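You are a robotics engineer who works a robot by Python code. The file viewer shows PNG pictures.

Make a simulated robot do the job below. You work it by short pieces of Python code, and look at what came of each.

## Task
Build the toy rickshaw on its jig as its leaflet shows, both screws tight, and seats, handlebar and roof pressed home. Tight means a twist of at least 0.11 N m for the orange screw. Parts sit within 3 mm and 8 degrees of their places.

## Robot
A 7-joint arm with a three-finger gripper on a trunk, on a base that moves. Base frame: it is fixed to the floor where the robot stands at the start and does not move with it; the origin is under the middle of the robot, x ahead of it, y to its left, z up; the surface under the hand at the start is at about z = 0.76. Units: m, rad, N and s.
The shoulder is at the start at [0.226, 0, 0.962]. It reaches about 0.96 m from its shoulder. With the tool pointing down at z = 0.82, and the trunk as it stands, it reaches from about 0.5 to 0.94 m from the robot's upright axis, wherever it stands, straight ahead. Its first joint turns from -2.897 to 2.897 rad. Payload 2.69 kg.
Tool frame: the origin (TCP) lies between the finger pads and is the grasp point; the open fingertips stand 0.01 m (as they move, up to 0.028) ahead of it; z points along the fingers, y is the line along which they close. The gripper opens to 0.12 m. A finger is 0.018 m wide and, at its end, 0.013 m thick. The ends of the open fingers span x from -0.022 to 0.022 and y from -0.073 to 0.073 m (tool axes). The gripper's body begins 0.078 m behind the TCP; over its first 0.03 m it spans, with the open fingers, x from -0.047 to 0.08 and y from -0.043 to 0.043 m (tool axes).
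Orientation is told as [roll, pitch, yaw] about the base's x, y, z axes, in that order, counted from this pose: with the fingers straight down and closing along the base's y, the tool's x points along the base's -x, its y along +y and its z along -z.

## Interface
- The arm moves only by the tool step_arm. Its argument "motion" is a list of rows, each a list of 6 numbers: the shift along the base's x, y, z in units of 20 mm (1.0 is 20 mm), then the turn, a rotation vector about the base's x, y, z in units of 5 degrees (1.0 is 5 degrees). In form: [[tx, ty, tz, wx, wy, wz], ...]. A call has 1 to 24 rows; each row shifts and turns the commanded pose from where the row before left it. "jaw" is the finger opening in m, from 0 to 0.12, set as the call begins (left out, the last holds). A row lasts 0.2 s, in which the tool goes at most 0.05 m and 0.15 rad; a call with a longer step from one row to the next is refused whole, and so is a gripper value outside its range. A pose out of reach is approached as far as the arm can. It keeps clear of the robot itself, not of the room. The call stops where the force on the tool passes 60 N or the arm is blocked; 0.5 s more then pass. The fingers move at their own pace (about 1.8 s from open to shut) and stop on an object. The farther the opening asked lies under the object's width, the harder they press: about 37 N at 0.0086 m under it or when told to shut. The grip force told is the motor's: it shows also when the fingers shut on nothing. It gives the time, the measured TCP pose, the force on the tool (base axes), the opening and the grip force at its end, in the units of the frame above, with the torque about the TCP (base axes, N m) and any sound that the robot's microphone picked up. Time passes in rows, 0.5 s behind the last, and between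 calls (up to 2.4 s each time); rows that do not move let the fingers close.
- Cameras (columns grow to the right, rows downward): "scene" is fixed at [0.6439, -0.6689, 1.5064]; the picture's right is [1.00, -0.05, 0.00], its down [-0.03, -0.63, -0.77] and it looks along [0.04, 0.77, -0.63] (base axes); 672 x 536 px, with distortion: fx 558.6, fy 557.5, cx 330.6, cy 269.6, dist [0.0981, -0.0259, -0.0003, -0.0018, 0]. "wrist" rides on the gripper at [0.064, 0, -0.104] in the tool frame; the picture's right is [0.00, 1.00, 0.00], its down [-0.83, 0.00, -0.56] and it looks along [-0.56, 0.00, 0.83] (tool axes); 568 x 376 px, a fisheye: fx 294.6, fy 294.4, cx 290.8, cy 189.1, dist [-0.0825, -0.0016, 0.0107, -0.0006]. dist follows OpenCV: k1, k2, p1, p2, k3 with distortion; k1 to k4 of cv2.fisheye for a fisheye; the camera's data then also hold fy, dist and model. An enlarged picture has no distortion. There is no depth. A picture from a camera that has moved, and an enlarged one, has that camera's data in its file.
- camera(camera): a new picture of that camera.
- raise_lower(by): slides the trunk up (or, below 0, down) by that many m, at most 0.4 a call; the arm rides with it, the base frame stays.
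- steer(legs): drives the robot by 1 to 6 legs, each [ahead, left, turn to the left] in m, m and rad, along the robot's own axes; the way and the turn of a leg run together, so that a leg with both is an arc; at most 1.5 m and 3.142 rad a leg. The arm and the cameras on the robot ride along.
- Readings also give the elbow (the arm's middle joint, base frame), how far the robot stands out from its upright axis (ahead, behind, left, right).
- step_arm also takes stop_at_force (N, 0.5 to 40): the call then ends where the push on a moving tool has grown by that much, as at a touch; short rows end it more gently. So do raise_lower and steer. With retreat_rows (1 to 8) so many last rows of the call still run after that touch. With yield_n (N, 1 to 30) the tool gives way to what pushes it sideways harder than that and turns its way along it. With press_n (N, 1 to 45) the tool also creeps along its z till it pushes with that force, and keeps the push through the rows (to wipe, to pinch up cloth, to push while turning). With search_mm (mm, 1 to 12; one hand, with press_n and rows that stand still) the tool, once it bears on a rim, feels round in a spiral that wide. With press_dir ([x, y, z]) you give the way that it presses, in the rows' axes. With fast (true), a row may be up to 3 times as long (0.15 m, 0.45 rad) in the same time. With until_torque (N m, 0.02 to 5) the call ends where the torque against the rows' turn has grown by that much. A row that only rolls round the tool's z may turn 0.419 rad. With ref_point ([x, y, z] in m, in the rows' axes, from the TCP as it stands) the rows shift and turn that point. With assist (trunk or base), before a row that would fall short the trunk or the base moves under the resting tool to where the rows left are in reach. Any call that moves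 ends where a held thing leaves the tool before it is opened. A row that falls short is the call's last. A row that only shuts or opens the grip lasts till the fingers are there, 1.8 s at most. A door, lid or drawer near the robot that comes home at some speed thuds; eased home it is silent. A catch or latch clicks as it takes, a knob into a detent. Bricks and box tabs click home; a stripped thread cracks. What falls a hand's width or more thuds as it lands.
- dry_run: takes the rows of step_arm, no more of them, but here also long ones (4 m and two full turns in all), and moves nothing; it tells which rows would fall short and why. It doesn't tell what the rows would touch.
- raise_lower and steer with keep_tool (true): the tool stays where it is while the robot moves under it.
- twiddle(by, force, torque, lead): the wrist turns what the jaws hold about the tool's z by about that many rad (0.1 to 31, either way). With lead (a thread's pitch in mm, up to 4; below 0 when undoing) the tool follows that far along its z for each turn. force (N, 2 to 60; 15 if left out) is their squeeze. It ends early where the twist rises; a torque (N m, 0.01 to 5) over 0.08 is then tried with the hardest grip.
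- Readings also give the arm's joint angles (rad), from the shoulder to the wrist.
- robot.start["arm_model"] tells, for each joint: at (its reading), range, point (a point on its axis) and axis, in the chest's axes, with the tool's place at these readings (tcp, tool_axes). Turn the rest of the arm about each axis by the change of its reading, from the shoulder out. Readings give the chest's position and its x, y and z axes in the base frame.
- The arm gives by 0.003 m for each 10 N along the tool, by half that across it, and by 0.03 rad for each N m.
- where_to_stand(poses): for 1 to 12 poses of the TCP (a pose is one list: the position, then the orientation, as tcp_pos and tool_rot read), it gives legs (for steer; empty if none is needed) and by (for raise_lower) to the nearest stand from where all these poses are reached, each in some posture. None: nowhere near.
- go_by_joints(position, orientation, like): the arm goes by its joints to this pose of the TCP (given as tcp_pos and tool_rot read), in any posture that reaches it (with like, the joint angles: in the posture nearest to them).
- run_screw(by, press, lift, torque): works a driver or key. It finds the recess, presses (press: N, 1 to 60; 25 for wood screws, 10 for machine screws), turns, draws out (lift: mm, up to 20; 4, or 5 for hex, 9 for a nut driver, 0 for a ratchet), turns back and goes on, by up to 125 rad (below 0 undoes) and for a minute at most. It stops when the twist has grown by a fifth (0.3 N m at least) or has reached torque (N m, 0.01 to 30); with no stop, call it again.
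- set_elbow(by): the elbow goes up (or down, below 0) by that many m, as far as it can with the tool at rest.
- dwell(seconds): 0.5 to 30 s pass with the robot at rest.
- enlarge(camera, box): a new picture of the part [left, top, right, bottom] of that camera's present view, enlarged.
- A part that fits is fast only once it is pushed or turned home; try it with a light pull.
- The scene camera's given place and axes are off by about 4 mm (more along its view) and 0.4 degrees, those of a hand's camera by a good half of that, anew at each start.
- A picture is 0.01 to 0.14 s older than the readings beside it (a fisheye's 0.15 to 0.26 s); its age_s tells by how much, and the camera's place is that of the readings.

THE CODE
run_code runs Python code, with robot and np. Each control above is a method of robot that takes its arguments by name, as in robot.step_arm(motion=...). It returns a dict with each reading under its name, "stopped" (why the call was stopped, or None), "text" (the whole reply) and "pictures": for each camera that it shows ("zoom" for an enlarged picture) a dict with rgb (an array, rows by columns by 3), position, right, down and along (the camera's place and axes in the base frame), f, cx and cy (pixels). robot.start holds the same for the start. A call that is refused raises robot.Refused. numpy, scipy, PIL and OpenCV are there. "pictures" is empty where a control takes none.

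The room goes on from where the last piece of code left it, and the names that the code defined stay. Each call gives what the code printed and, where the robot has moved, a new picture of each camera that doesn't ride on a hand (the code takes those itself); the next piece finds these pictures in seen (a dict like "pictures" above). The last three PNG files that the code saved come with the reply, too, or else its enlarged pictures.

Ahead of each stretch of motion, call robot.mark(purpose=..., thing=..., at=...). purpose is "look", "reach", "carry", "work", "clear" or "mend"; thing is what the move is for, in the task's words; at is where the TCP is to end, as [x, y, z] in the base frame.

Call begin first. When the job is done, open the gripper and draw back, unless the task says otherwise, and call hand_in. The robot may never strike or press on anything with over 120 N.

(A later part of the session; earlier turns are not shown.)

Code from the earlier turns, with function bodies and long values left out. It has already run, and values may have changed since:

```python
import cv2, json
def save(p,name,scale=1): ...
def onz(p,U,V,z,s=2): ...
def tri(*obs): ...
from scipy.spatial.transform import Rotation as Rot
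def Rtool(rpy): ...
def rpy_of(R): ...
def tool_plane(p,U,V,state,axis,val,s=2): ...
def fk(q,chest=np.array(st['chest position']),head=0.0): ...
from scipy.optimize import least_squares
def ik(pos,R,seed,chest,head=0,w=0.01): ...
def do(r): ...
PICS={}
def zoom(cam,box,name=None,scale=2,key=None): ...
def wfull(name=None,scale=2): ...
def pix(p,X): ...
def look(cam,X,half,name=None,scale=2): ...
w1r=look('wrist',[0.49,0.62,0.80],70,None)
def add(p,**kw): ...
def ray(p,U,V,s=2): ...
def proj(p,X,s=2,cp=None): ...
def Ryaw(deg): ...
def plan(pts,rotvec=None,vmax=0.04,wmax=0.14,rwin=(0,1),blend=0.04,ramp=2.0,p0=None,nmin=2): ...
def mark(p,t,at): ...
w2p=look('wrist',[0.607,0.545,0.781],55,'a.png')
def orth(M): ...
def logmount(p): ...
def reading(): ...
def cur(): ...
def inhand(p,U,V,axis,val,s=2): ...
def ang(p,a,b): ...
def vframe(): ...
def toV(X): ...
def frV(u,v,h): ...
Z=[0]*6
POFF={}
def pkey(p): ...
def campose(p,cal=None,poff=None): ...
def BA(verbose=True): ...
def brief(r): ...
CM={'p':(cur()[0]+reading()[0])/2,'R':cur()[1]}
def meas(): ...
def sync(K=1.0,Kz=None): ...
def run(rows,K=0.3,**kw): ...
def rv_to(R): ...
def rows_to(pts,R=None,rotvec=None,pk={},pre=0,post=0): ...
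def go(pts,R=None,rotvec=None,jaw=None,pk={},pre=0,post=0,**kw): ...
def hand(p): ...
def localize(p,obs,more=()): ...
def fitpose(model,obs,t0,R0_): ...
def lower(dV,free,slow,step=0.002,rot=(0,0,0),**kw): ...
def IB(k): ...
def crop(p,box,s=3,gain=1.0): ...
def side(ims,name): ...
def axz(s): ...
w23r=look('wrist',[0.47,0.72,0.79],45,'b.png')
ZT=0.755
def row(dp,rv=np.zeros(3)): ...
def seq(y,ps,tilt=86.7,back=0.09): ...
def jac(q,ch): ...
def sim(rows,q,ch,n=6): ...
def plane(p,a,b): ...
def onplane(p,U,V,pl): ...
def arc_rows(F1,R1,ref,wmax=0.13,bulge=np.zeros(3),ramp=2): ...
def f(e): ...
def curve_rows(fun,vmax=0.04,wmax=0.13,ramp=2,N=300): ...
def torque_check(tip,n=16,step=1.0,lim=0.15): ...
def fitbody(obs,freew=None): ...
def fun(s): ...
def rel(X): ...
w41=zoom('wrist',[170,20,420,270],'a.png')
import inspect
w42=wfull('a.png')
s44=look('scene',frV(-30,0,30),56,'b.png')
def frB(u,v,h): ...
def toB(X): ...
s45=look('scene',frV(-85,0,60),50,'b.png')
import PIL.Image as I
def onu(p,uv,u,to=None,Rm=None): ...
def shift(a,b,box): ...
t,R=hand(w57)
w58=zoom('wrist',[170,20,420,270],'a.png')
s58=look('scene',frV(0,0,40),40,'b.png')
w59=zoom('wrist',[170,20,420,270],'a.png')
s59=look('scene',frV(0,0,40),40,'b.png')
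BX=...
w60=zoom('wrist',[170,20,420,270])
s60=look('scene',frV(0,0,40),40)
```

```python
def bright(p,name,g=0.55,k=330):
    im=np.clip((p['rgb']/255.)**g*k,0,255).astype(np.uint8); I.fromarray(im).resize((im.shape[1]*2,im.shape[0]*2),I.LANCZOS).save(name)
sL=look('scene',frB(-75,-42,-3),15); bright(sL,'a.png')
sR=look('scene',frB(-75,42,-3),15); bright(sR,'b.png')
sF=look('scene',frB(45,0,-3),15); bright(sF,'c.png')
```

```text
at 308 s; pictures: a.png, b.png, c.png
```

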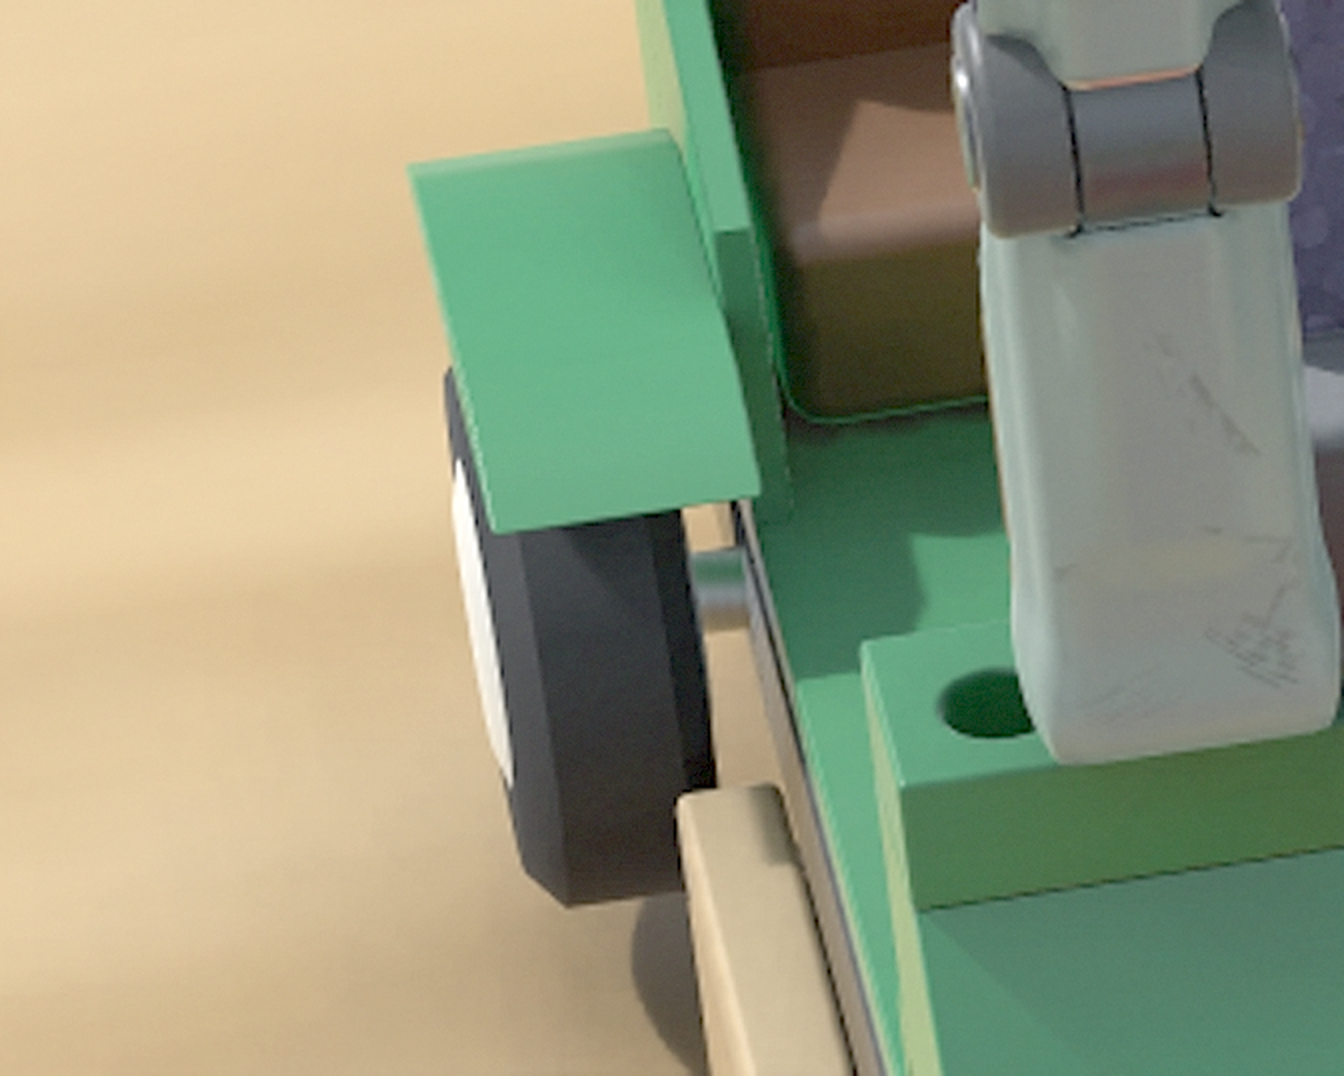

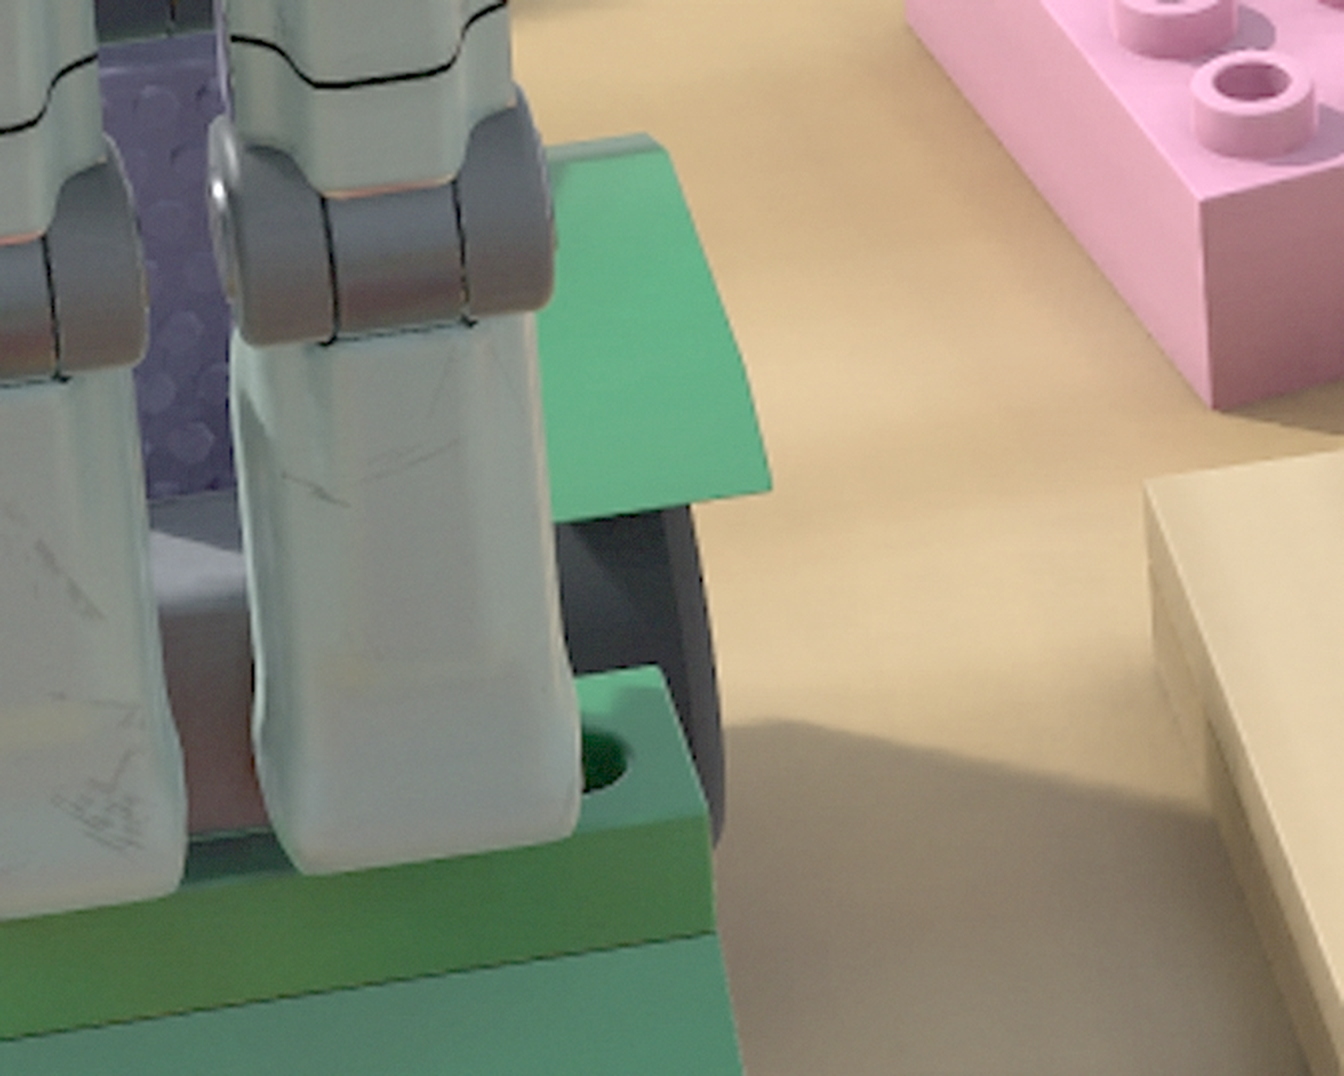

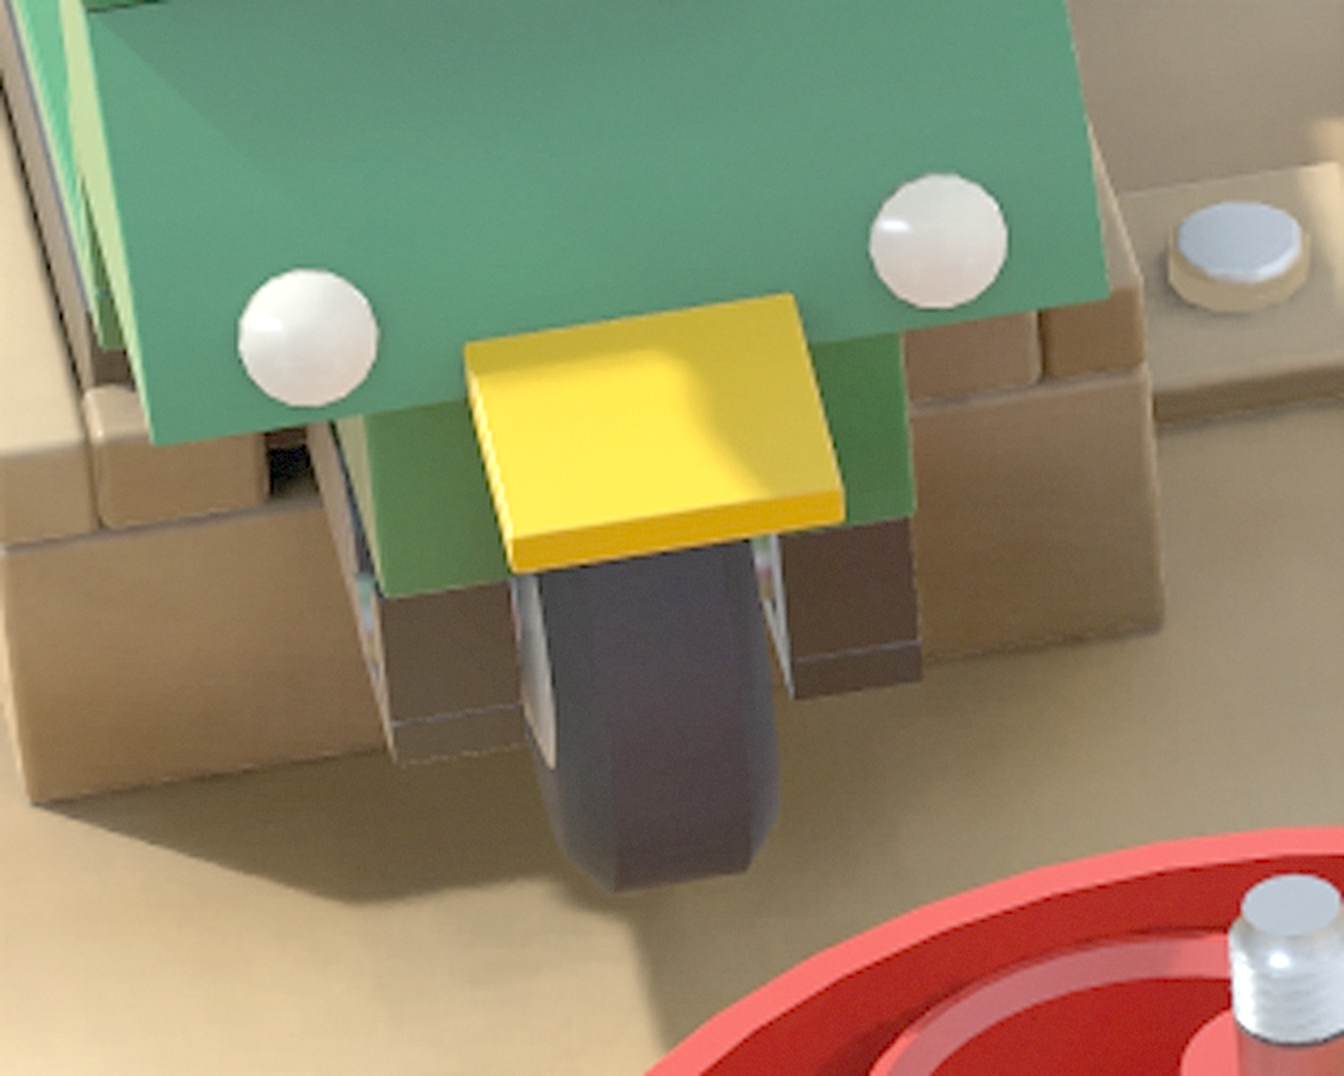

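```python
tb,Rb=fitbody([(s59,dict(bFp=(492,627),bRp=(336,64.5),bcr1=(419,594),bcl1=(914,522)))])
def oncyl(p,uv,uc,hc=-7.4,Rr=20.7):
    o,d=ray(p,*uv); o=toB(o); d=Rb.T@d; a=np.array([o[0]-uc,o[2]-hc]); b=d[[0,2]]
    s=(-a@b-np.sqrt(max(0,(a@b)**2-(b@b)*(a@a-Rr**2))))/(b@b); return o+s*d
for uv in [(521,545),(545,700),(562,850),(650,530),(676,700)]: print('L',oncyl(sL,uv,-75.3))
for uv in [(667,520),(683,640)]: print('R',oncyl(sR,uv,-75.3))
print('fenders',onu(sL,(497,533),-52),onu(sR,(773,489),-52))
print('hub',onu(sL,(484,622),-75.3))
for uv in [(615,890),(748,872)]: print('F',onu(sF,uv,52))
print('mudguard',onu(sF,(515,540),65),onu(sF,(843,488),65),'fork',onu(sF,(387,598),50),onu(sF,(914,517),50))
```

```text
body u,v,yaw [0.5341 0.8904] 0.09871593711667892 off [0. 0. 0. 0. 0. 0.] res [ 0.3 -0.5  0.9  2.3  1.3  0.  -2.4 -1.3]
L [-61.8099 -48.3391   8.3005]
L [-55.6686 -48.4889  -0.835 ]
L [-55.5318 -48.7372 -13.5408]
L [-61.5901 -39.2693   8.109 ]
L [-55.2636 -39.4197  -2.2009]
R [-61.7131  44.8289   8.2168]
R [-56.5235  44.5417   1.314 ]
fenders [-52.     -50.4259  15.9625] [-52.      51.1812  15.8225]
hub [-75.3    -50.9134  -6.4936]
F [ 52.      -4.7111 -27.0118]
F [ 52.       4.3682 -27.3248]
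mudguard [ 65.     -10.2859  12.7541] [65.     11.5244 12.7377] fork [ 50.     -17.6094  -1.2982] [50.     17.9966 -1.5528]
at 308 s; pictures: none, as the robot has not moved
```

```python
def rect(p,u0=-60,vs=(-60,60),hs=(-35,40),res=8):
    V,H=np.meshgrid(np.arange(vs[0],vs[1],1/res),np.arange(hs[1],hs[0],-1/res))
    cs=[(vs[0],hs[1]),(vs[1],hs[1]),(vs[1],hs[0]),(vs[0],hs[0])]
    src=np.float32([np.array(proj(p,frV(u0,v,h)))/2 for v,h in cs]); W,Hh=V.shape[1],V.shape[0]
    M=cv2.getPerspectiveTransform(src,np.float32([(0,0),(W,0),(W,Hh),(0,Hh)]))
    return {'rgb':cv2.warpPerspective(p['rgb'],M,(W,Hh),flags=cv2.INTER_CUBIC)}
rs={n:rect(globals()[n]) for n in ['s38j','s45','s46','s47','s48','s52','s53','s58','s59','s60']}
I.fromarray(np.vstack([rs['s38j']['rgb'],rs['s60']['rgb']])).save('a.png')
for n in rs:
    f=shift(rs['s46'],rs[n],(100,100,400,300)); w=shift(rs['s46'],rs[n],(60,560,330,800)); print(n,f,w,round((w[0]-f[0])/16,2))
```

```text
s38j [ 50.   -50.     0.41] [0.29 6.66 0.94] -3.11
s45 [-1.05 -3.83  0.99] [-0.7  -0.45  1.  ] 0.02
s46 [-0.01  0.    1.  ] [-0.   -0.03  1.  ] 0.0
s47 [-0.2  -1.12  1.  ] [-0.12 -0.3   1.  ] 0.01
s48 [-1.87  3.99  0.99] [-0.77  4.47  1.  ] 0.07
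s52 [-6.4  -0.65  0.99] [-4.96  3.67  1.  ] 0.09
s53 [-5.84  1.76  0.99] [-4.32  1.67  1.  ] 0.09
s58 [-7.22  4.77  0.98] [-3.34 11.38  0.99] 0.24
s59 [-8.55  6.12  0.98] [-4.38 18.18  0.99] 0.26
s60 [-6.73  5.81  0.98] [-2.94 15.36  0.99] 0.24
at 308 s; pictures: a.png
```

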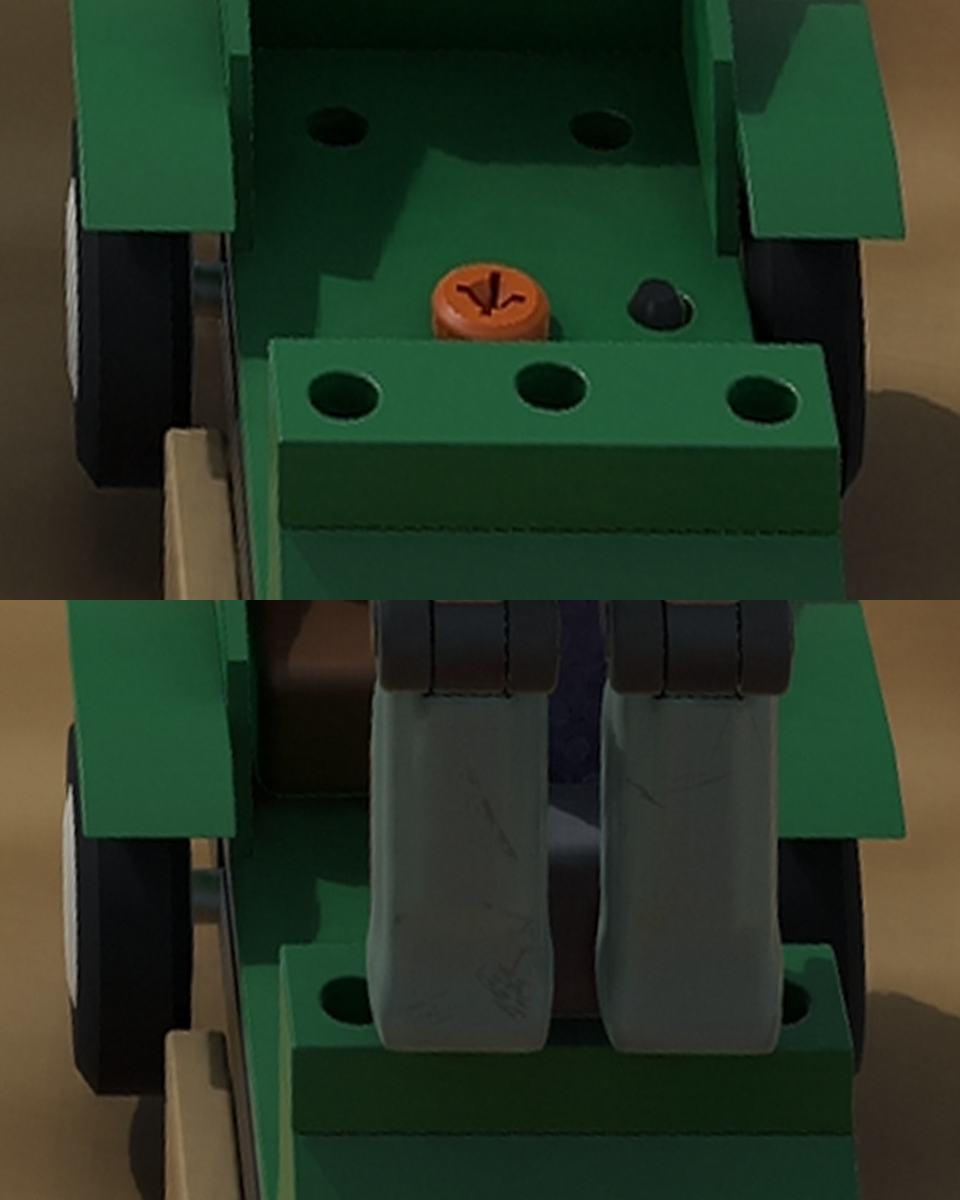

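```python
def crop4(p,box,name,s=6,g=0.7):
    x0,y0,x1,y1=box; im=np.clip((p['rgb'][y0:y1,x0:x1]/255.)**g*280,0,255).astype(np.uint8)
    I.fromarray(im).resize((im.shape[1]*s,im.shape[0]*s),I.BICUBIC).save(name)
crop4(w42,(0,160,180,290),'a.png')
print(pkey(w42)==pkey(w41))
for n,p,uv in [('Fp',s45,(847,521)),('Fp',s44,(769,229)),('Rm',s45,(404,240)),('Fp',w42,(256,361)),('Fm',w42,(293,439)),('R?',w42,(104,392))]:
    print(n,onz(p,*uv,ZT+0.001))
print([k for k in PICS]); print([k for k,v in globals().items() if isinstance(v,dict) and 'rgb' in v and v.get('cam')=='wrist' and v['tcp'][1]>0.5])
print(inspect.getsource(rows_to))
```

```text
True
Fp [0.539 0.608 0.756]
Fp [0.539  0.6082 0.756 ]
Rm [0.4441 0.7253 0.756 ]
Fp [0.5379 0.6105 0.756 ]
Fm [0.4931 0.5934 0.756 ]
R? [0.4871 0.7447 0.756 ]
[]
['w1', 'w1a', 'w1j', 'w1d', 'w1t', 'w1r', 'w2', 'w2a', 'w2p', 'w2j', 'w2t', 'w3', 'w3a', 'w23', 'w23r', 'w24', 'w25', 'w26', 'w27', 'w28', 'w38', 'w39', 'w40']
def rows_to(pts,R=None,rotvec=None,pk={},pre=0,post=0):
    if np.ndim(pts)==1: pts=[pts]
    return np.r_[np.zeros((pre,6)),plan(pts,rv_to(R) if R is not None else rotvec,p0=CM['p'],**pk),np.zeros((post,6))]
at 308 s; pictures: a.png
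```

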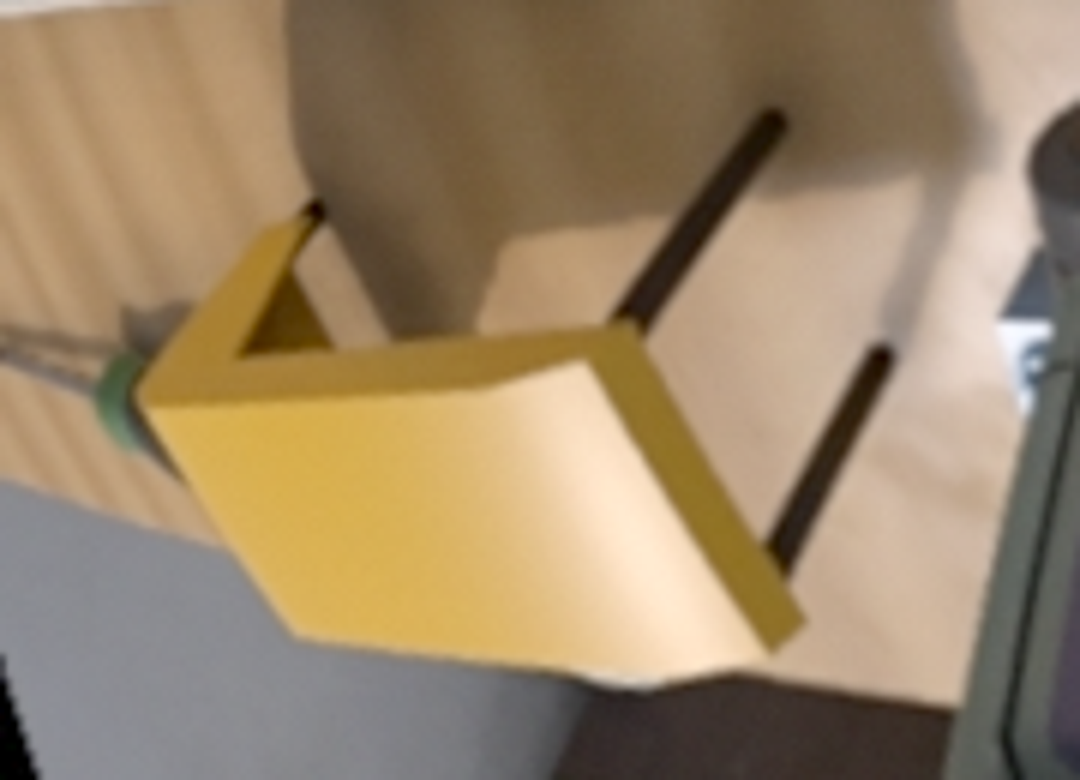

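```python
save(w1r,'a.png',2); save(w23r,'b.png',2); save(w2p,'c.png',2)
for n in ['w1r','w2','w3','w23r','w24','w38','w39','w40']: p=globals()[n]; print(n,p['tcp'],np.degrees(rpy_of(p['R'])),p['rgb'].shape,p['f'],pkey(p) in POFF)
```

```text
w1r [0.3876 0.5353 1.1161] [ 0.      0.     -0.0573] (568, 568, 3) 1003.9 True
w2 [0.7067 0.5628 0.8657] [ -0.0573   0.     -63.1399] (376, 568, 3) 294.6 True
w3 [0.7093 0.5622 0.7927] [ -0.1344   0.0015 -63.2087] (376, 568, 3) 294.6 False
w23r [0.4095 0.8318 0.8553] [  0.164   -0.0193 -78.8063] (568, 568, 3) 1618.8 False
w24 [0.415  0.8039 0.7917] [  0.2986   0.0389 -78.2152] (568, 568, 3) 488.1 False
w38 [0.3044 0.8547 0.7855] [   6.6333   88.3677 -161.9194] (568, 568, 3) 488.1 False
w39 [0.3045 0.8538 0.7786] [   5.3571   88.6405 -163.2236] (568, 568, 3) 488.1 False
w40 [0.4158 0.8036 0.7938] [ -0.0236   0.0456 -78.5812] (568, 568, 3) 488.1 False
at 308 s; pictures: a.png, b.png, c.png
```

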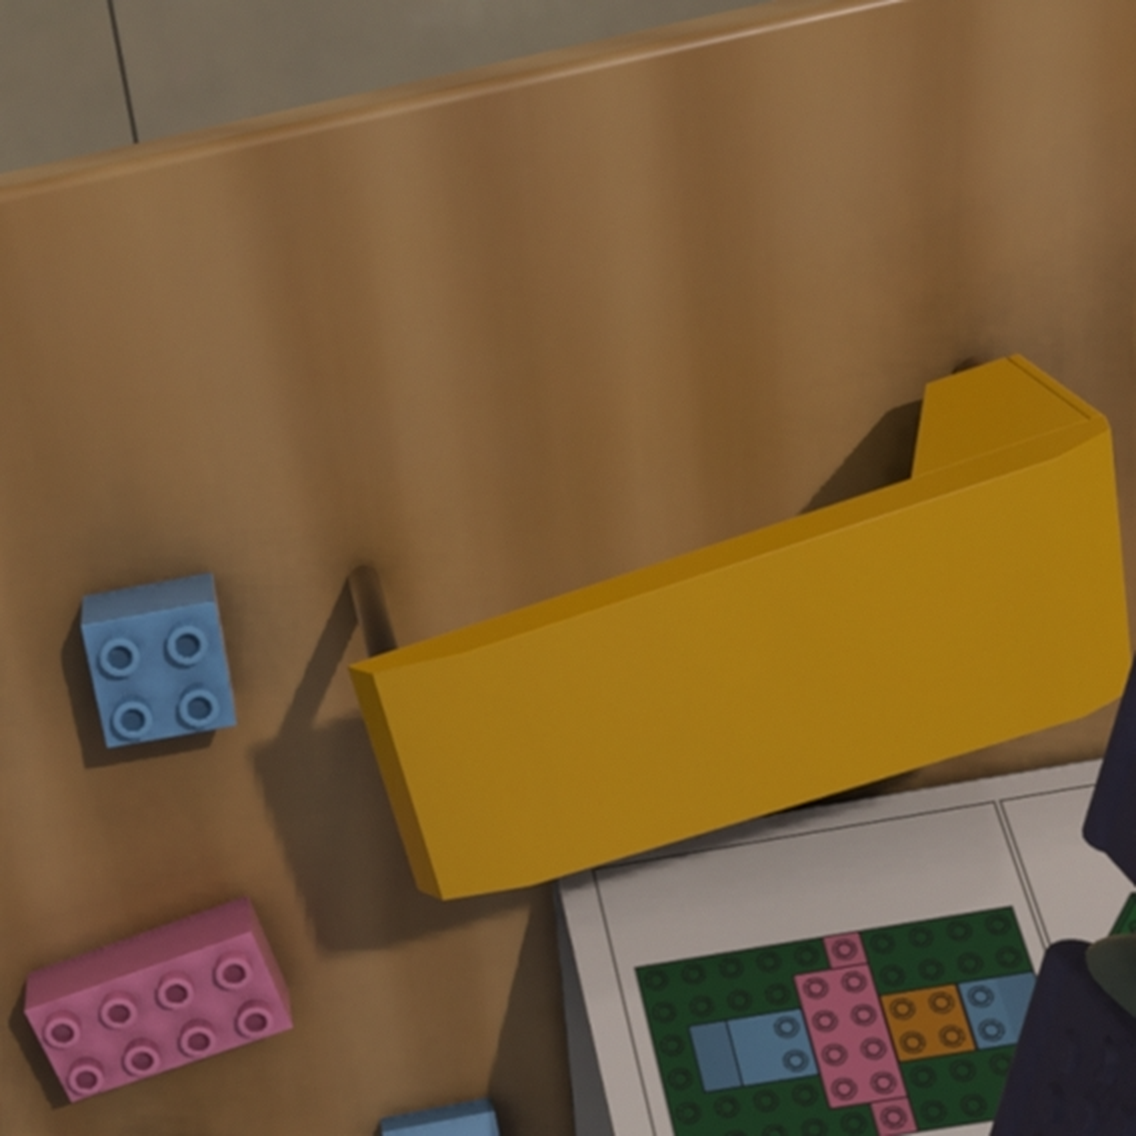

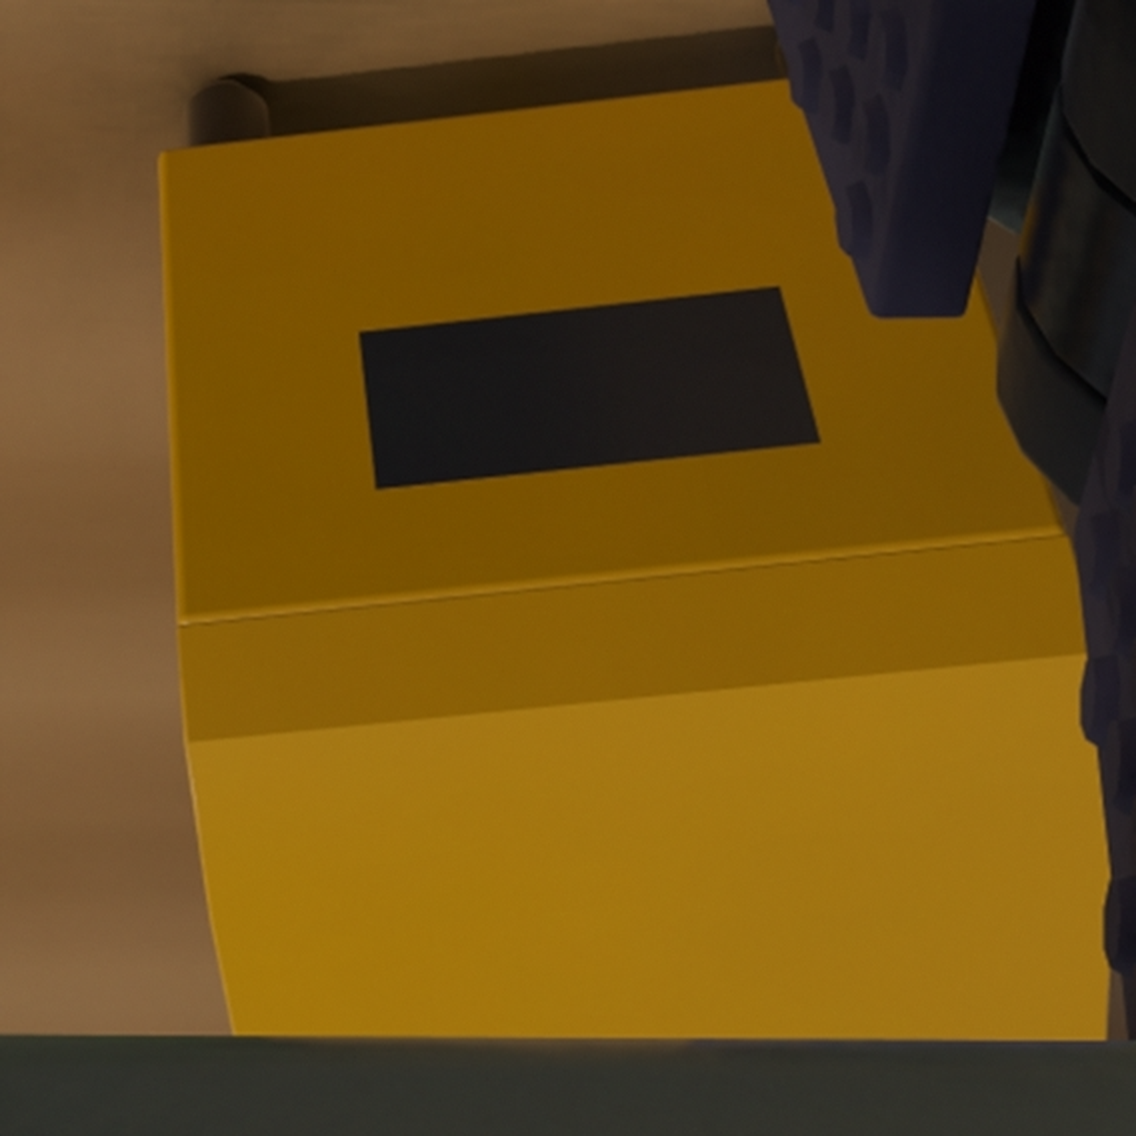

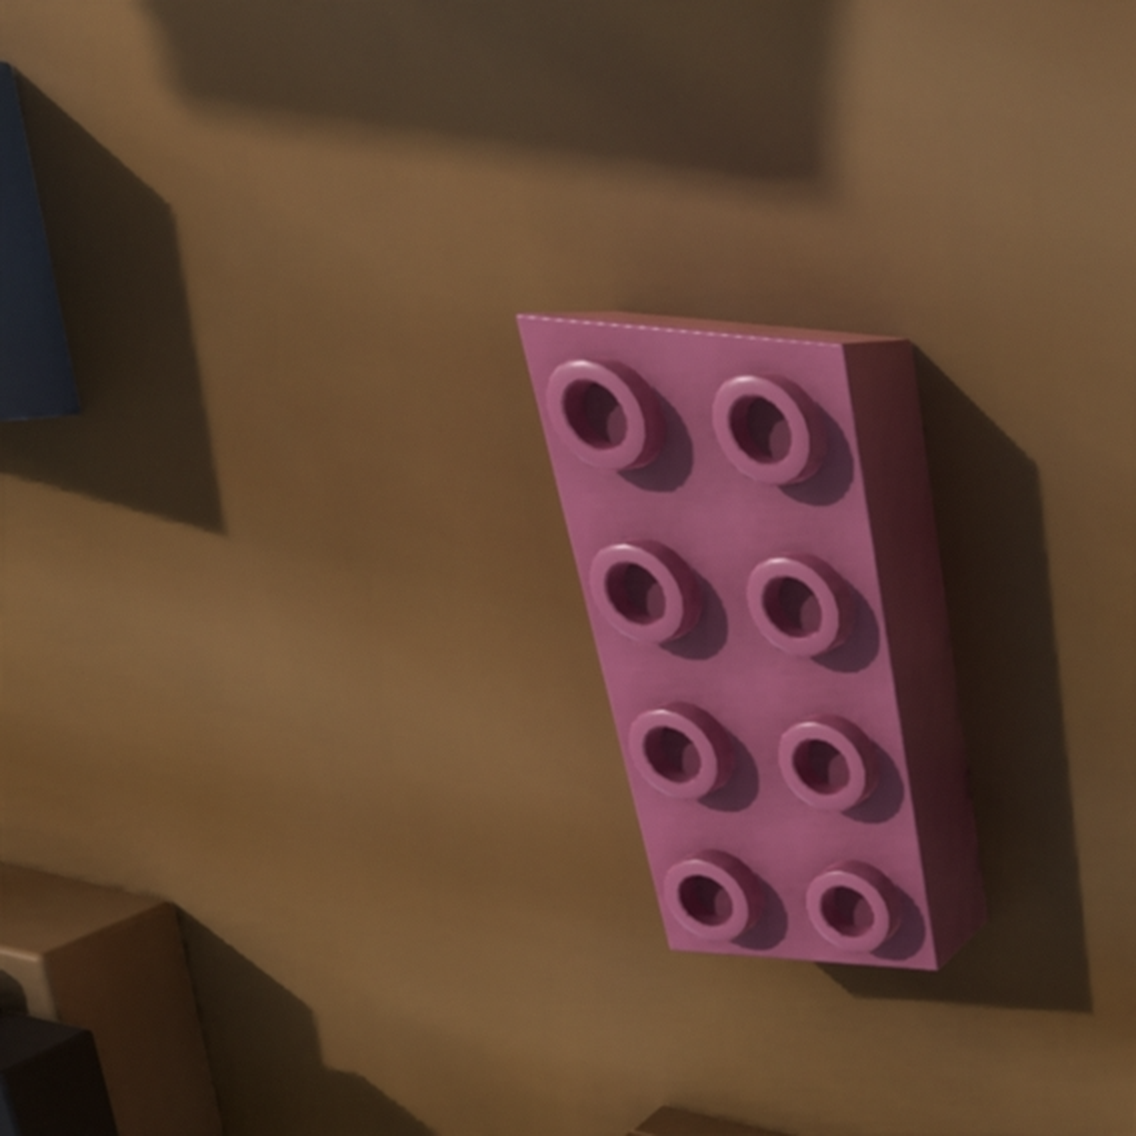

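```python
ROBS=[(w1r,dict(Fm=(363,582),Rm=(966,374),ftm=(373,674),ftp=(443,899),fbm=(350,665),fbp=(418,888),rtm=(1110,430)),2.),
(w42,dict(Fp=(256.3,362),Fm=(292.8,440),Rp=(103.7,391),ftp=(195,440),ftm=(258.3,538.3),fbp=(211.3,426.7),fbm=(268.7,527.3),rtp=(48.3,455)),2.),
(s45,dict(ftp=(845,212),fbp=(858,262),Fp=(847,514),Rm=(404,233)),2.),
(w23r,dict(rtm=(189,742),rtp=(1086,654),Rm=(230,112)),8.)]
def roofmodel(q):
    W,uft,hft,ufb,hfb,urt,hrt=q; M={}
    for s,n in ((1,'p'),(-1,'m')):
        M['F'+n]=[29,23.9*s,2.5]; M['R'+n]=[-112.7,23.9*s,2.5]; M['ft'+n]=[uft,W*s,hft]; M['fb'+n]=[ufb,W*s,hfb]; M['rt'+n]=[urt,W*s,hrt]
    return {k:np.array(v,float) for k,v in M.items()}
def fitroof(OB,x0):
    def f(x):
        M=roofmodel(x[3:]); t=np.array([x[0]/1000,x[1]/1000,ZT]); R=Rot.from_rotvec([0,0,np.radians(x[2])]).as_matrix()
        return np.concatenate([(proj(p,t+R@M[k]/1000)-uv)/w for p,d,w in OB for k,uv in d.items()])
    s=least_squares(f,x0); print(np.round(s.x,2)); print(np.round(s.fun,1)); return s.x
xr=fitroof(ROBS,[505,628,-69.4,29,35,66,37,57,-120,67])
RM=roofmodel(xr[3:]); tr=np.array([xr[0]/1000,xr[1]/1000,ZT]); Rr=Rot.from_rotvec([0,0,np.radians(xr[2])]).as_matrix()
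toR=lambda X:1000*Rr.T@(np.array(X)-tr); frR=lambda u,v,h: tr+Rr@np.array([u,v,h])/1000
def onv(p,uv,v):
    o,d=ray(p,*uv); o=toR(o); d=Rr.T@d; return o+d*(v-o[1])/d[1]
for uv in [(470,657),(700,577),(700,547),(1050,460),(912,478),(926,383),(1015,354)]: print(uv,onv(w1r,uv,-xr[3]))
```

```text
[ 507.13  618.95  -68.95   24.92   29.02   62.6    33.03   55.78 -109.42   35.54]
[ -18.8    1.4  -19.    -2.3  -13.4    3.5  -15.6  -12.3  -12.1    4.9  -13.2  -11.2  -73.5   -8.8  -13.8   -0.6   -6.9    4.4  -91.2    5.1  -30.5
    8.2  -24.     9.3  -26.6    7.4  -19.6    7.1 -101.1   -3.1   -7.8   21.4   -9.4   17.3    1.1   10.1   -1.9   11.9    2.7  -24.2  -26.2  -22.9
   -3.7   12.9]
(470, 657) [  3.0831 -24.9224  71.7181]
(700, 577) [-45.0153 -24.9224  71.3845]
(700, 547) [-48.4128 -24.9224  57.0301]
(1050, 460) [-113.4328  -24.9224   73.0316]
(912, 478) [-91.2371 -24.9224  59.2973]
(926, 383) [-109.1655  -24.9224   12.541 ]
(1015, 354) [-127.8037  -24.9224   14.0448]
at 308 s; pictures: none, as the robot has not moved
```

```python
def rres(p,X,uv):
    o,d=ray(p,*uv); d=d/np.linalg.norm(d); e=(X-o)-((X-o)@d)*d; return 1000*e
def fitroof(OB,x0):
    def f(x):
        M=roofmodel(x[3:]); t=np.array([x[0]/1000,x[1]/1000,ZT]); R=Rot.from_rotvec([0,0,np.radians(x[2])]).as_matrix()
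        return np.concatenate([rres(p,t+R@M[k]/1000,uv)/(1 if w==2 else 2) for p,d,w in OB for k,uv in d.items()])
    s=least_squares(f,x0); print(np.round(s.x,2)); print(np.round(np.linalg.norm(s.fun.reshape(-1,3),axis=1),1)); return s.x
xr=fitroof(ROBS,[505,628,-69.4,29,35,66,37,57,-120,67])
RM=roofmodel(xr[3:]); tr=np.array([xr[0]/1000,xr[1]/1000,ZT]); Rr=Rot.from_rotvec([0,0,np.radians(xr[2])]).as_matrix()
for uv in [(470,657),(700,577),(700,547),(1050,460),(912,478),(926,383),(1015,354)]: print(uv,onv(w1r,uv,-xr[3]))
for uv in [(900,768),(600,866)]: print(uv,onv(w1r,uv,xr[3]))
print('leaflet bottom edge',toR(onz(w1r,560,880,ZT)),toR(onz(w1r,1100,758,ZT)))
s61=look('scene',np.array([0.60,0.75,0.9]),110,'a.png')
```

```text
[ 506.24  627.85  -69.45   28.16   32.38   67.31   36.78   59.51 -117.16   67.11]
[0.4 1.2 0.6 0.5 0.9 0.5 1.  0.4 0.5 0.9 0.1 0.9 0.5 0.5 2.6 0.5 0.3 0.6 0.2 0.3 0.1 0.8]
(470, 657) [ 12.0034 -28.1643  73.9088]
(700, 577) [-35.9651 -28.1643  72.6317]
(700, 547) [-39.3621 -28.1643  58.2534]
(1050, 460) [-104.5987  -28.1643   72.9267]
(912, 478) [-82.2811 -28.1643  59.6421]
(926, 383) [-100.3041  -28.1643   12.5172]
(1015, 354) [-119.0752  -28.1643   13.5972]
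(900, 768) [-67.6058  28.1643  73.1144]
(600, 866) [-2.2269 28.1643 74.9893]
leaflet bottom edge [ 3.8407 72.9863  0.    ] [-132.0707   85.8249    0.    ]
at 308 s; pictures: a.png
```

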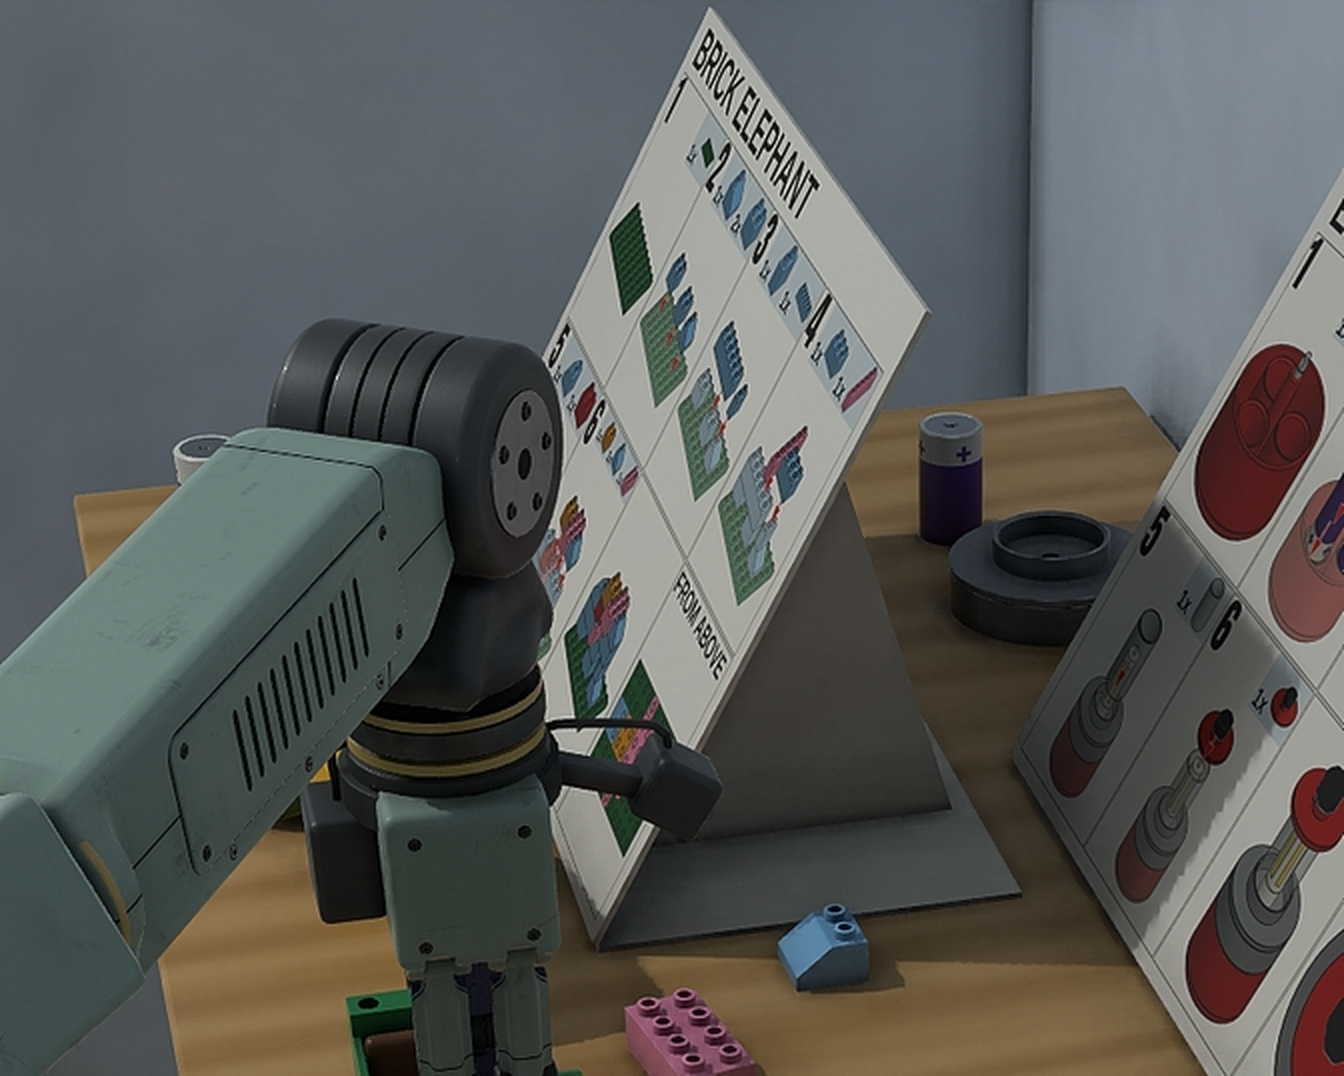

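```python
sync(1); p0=CM['p'].copy(); RR_=Ryaw(xr[2]); g=frR(-45,0,125)
pts=[p0+[0,0,0.055],frV(-150,0,140),g+[0,0,0.025],g]
rows=rows_to(pts,RR_,None,dict(rwin=(0.17,0.9)))
c=np.cumsum(rows,0)
for x in c: print(toV(p0+0.02*x[:3]),np.round(5*x[5],1))
print(robot.dry_run(motion=rows.tolist()[:24])['text'])
```

```text
[27.4  1.  97.7] 0.0
[ 25.7   1.  122.6] 0.0
[ -3.6   0.8 139.7] 1.6
[-26.1   0.7 140.1] 9.2
[-48.6   0.6 140.1] 16.7
[-71.1   0.4 140. ] 24.3
[-93.6   0.3 140. ] 31.8
[-116.1    0.2  140. ] 39.4
[-138.5    0.7  139.2] 47.0
[-160.9    1.9  137.5] 54.5
[-183.2    3.9  134.7] 62.1
[-205.3    6.5  131.3] 69.6
[-227.4    9.   127.9] 77.2
[-249.4   11.6  124.4] 84.8
[-271.5   14.2  120.9] 92.3
[-294.6   16.9  116.1] 99.4
[-313.4   19.1  101.9] 99.4
[-313.4   19.1   89.3] 99.4
every row is in reach
at 308 s; pictures: scene
```

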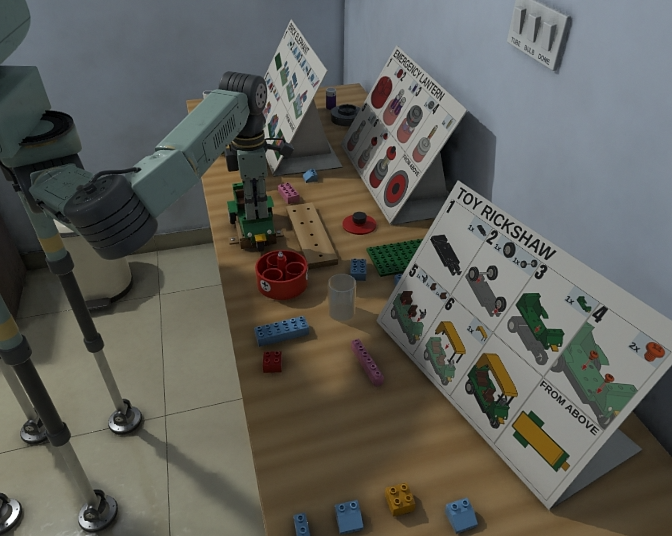

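```python
mark('clear','handlebar',p0+[0,0,0.05])
r=run([row([0,0,-0.001])],jaw=0.085); sync(1); p0=CM['p'].copy()
mark('reach','roof',frR(-45,0,83.3))
r=go([p0+[0,0,0.058],frV(-150,0,140),g+[0,0,0.025],g],RR_,pk=dict(rwin=(0.17,0.9)),post=2)
w62=wfull('a.png'); w62z=zoom('wrist',[150,0,430,280],'b.png'); s62=look('scene',frR(-20,0,40),40,'c.png')
```

```text
t=309.6 | tcp_pos=[0.5442 0.3329 0.8768] | tool_rot=[   0.23    0.11 -168.79] | force=[-0.3 -0.3 -0.7] | moment=[-0.01  0.01 -0.01] | finger_gap=0.084 | grip_force=0.0 | joint angles=[ 1.056  1.822 -1.26   2.171 -1.19   1.676  0.979]
t=313.7 | tcp_pos=[0.4917 0.6693 0.8808] | tool_rot=[ -0.23   0.   -69.44] | force=[-0.7  0.4 -0.1] | moment=[0.01 0.02 0.03] | finger_gap=0.0849 | grip_force=0.2 | joint angles=[ 0.058  1.798 -1.354  1.773 -1.299  1.731 -0.168]
   >> ['mean force: [0.07, 0.14, -0.35]']
   at [0.491  0.6696 0.8803] err cam [-0.1 -0.  -0.2] read [ 1.3 -0.7  0.8] rpy [ -0.22  -0.01 -69.38]
at 314 s; pictures: scene, a.png, b.png, c.png
```

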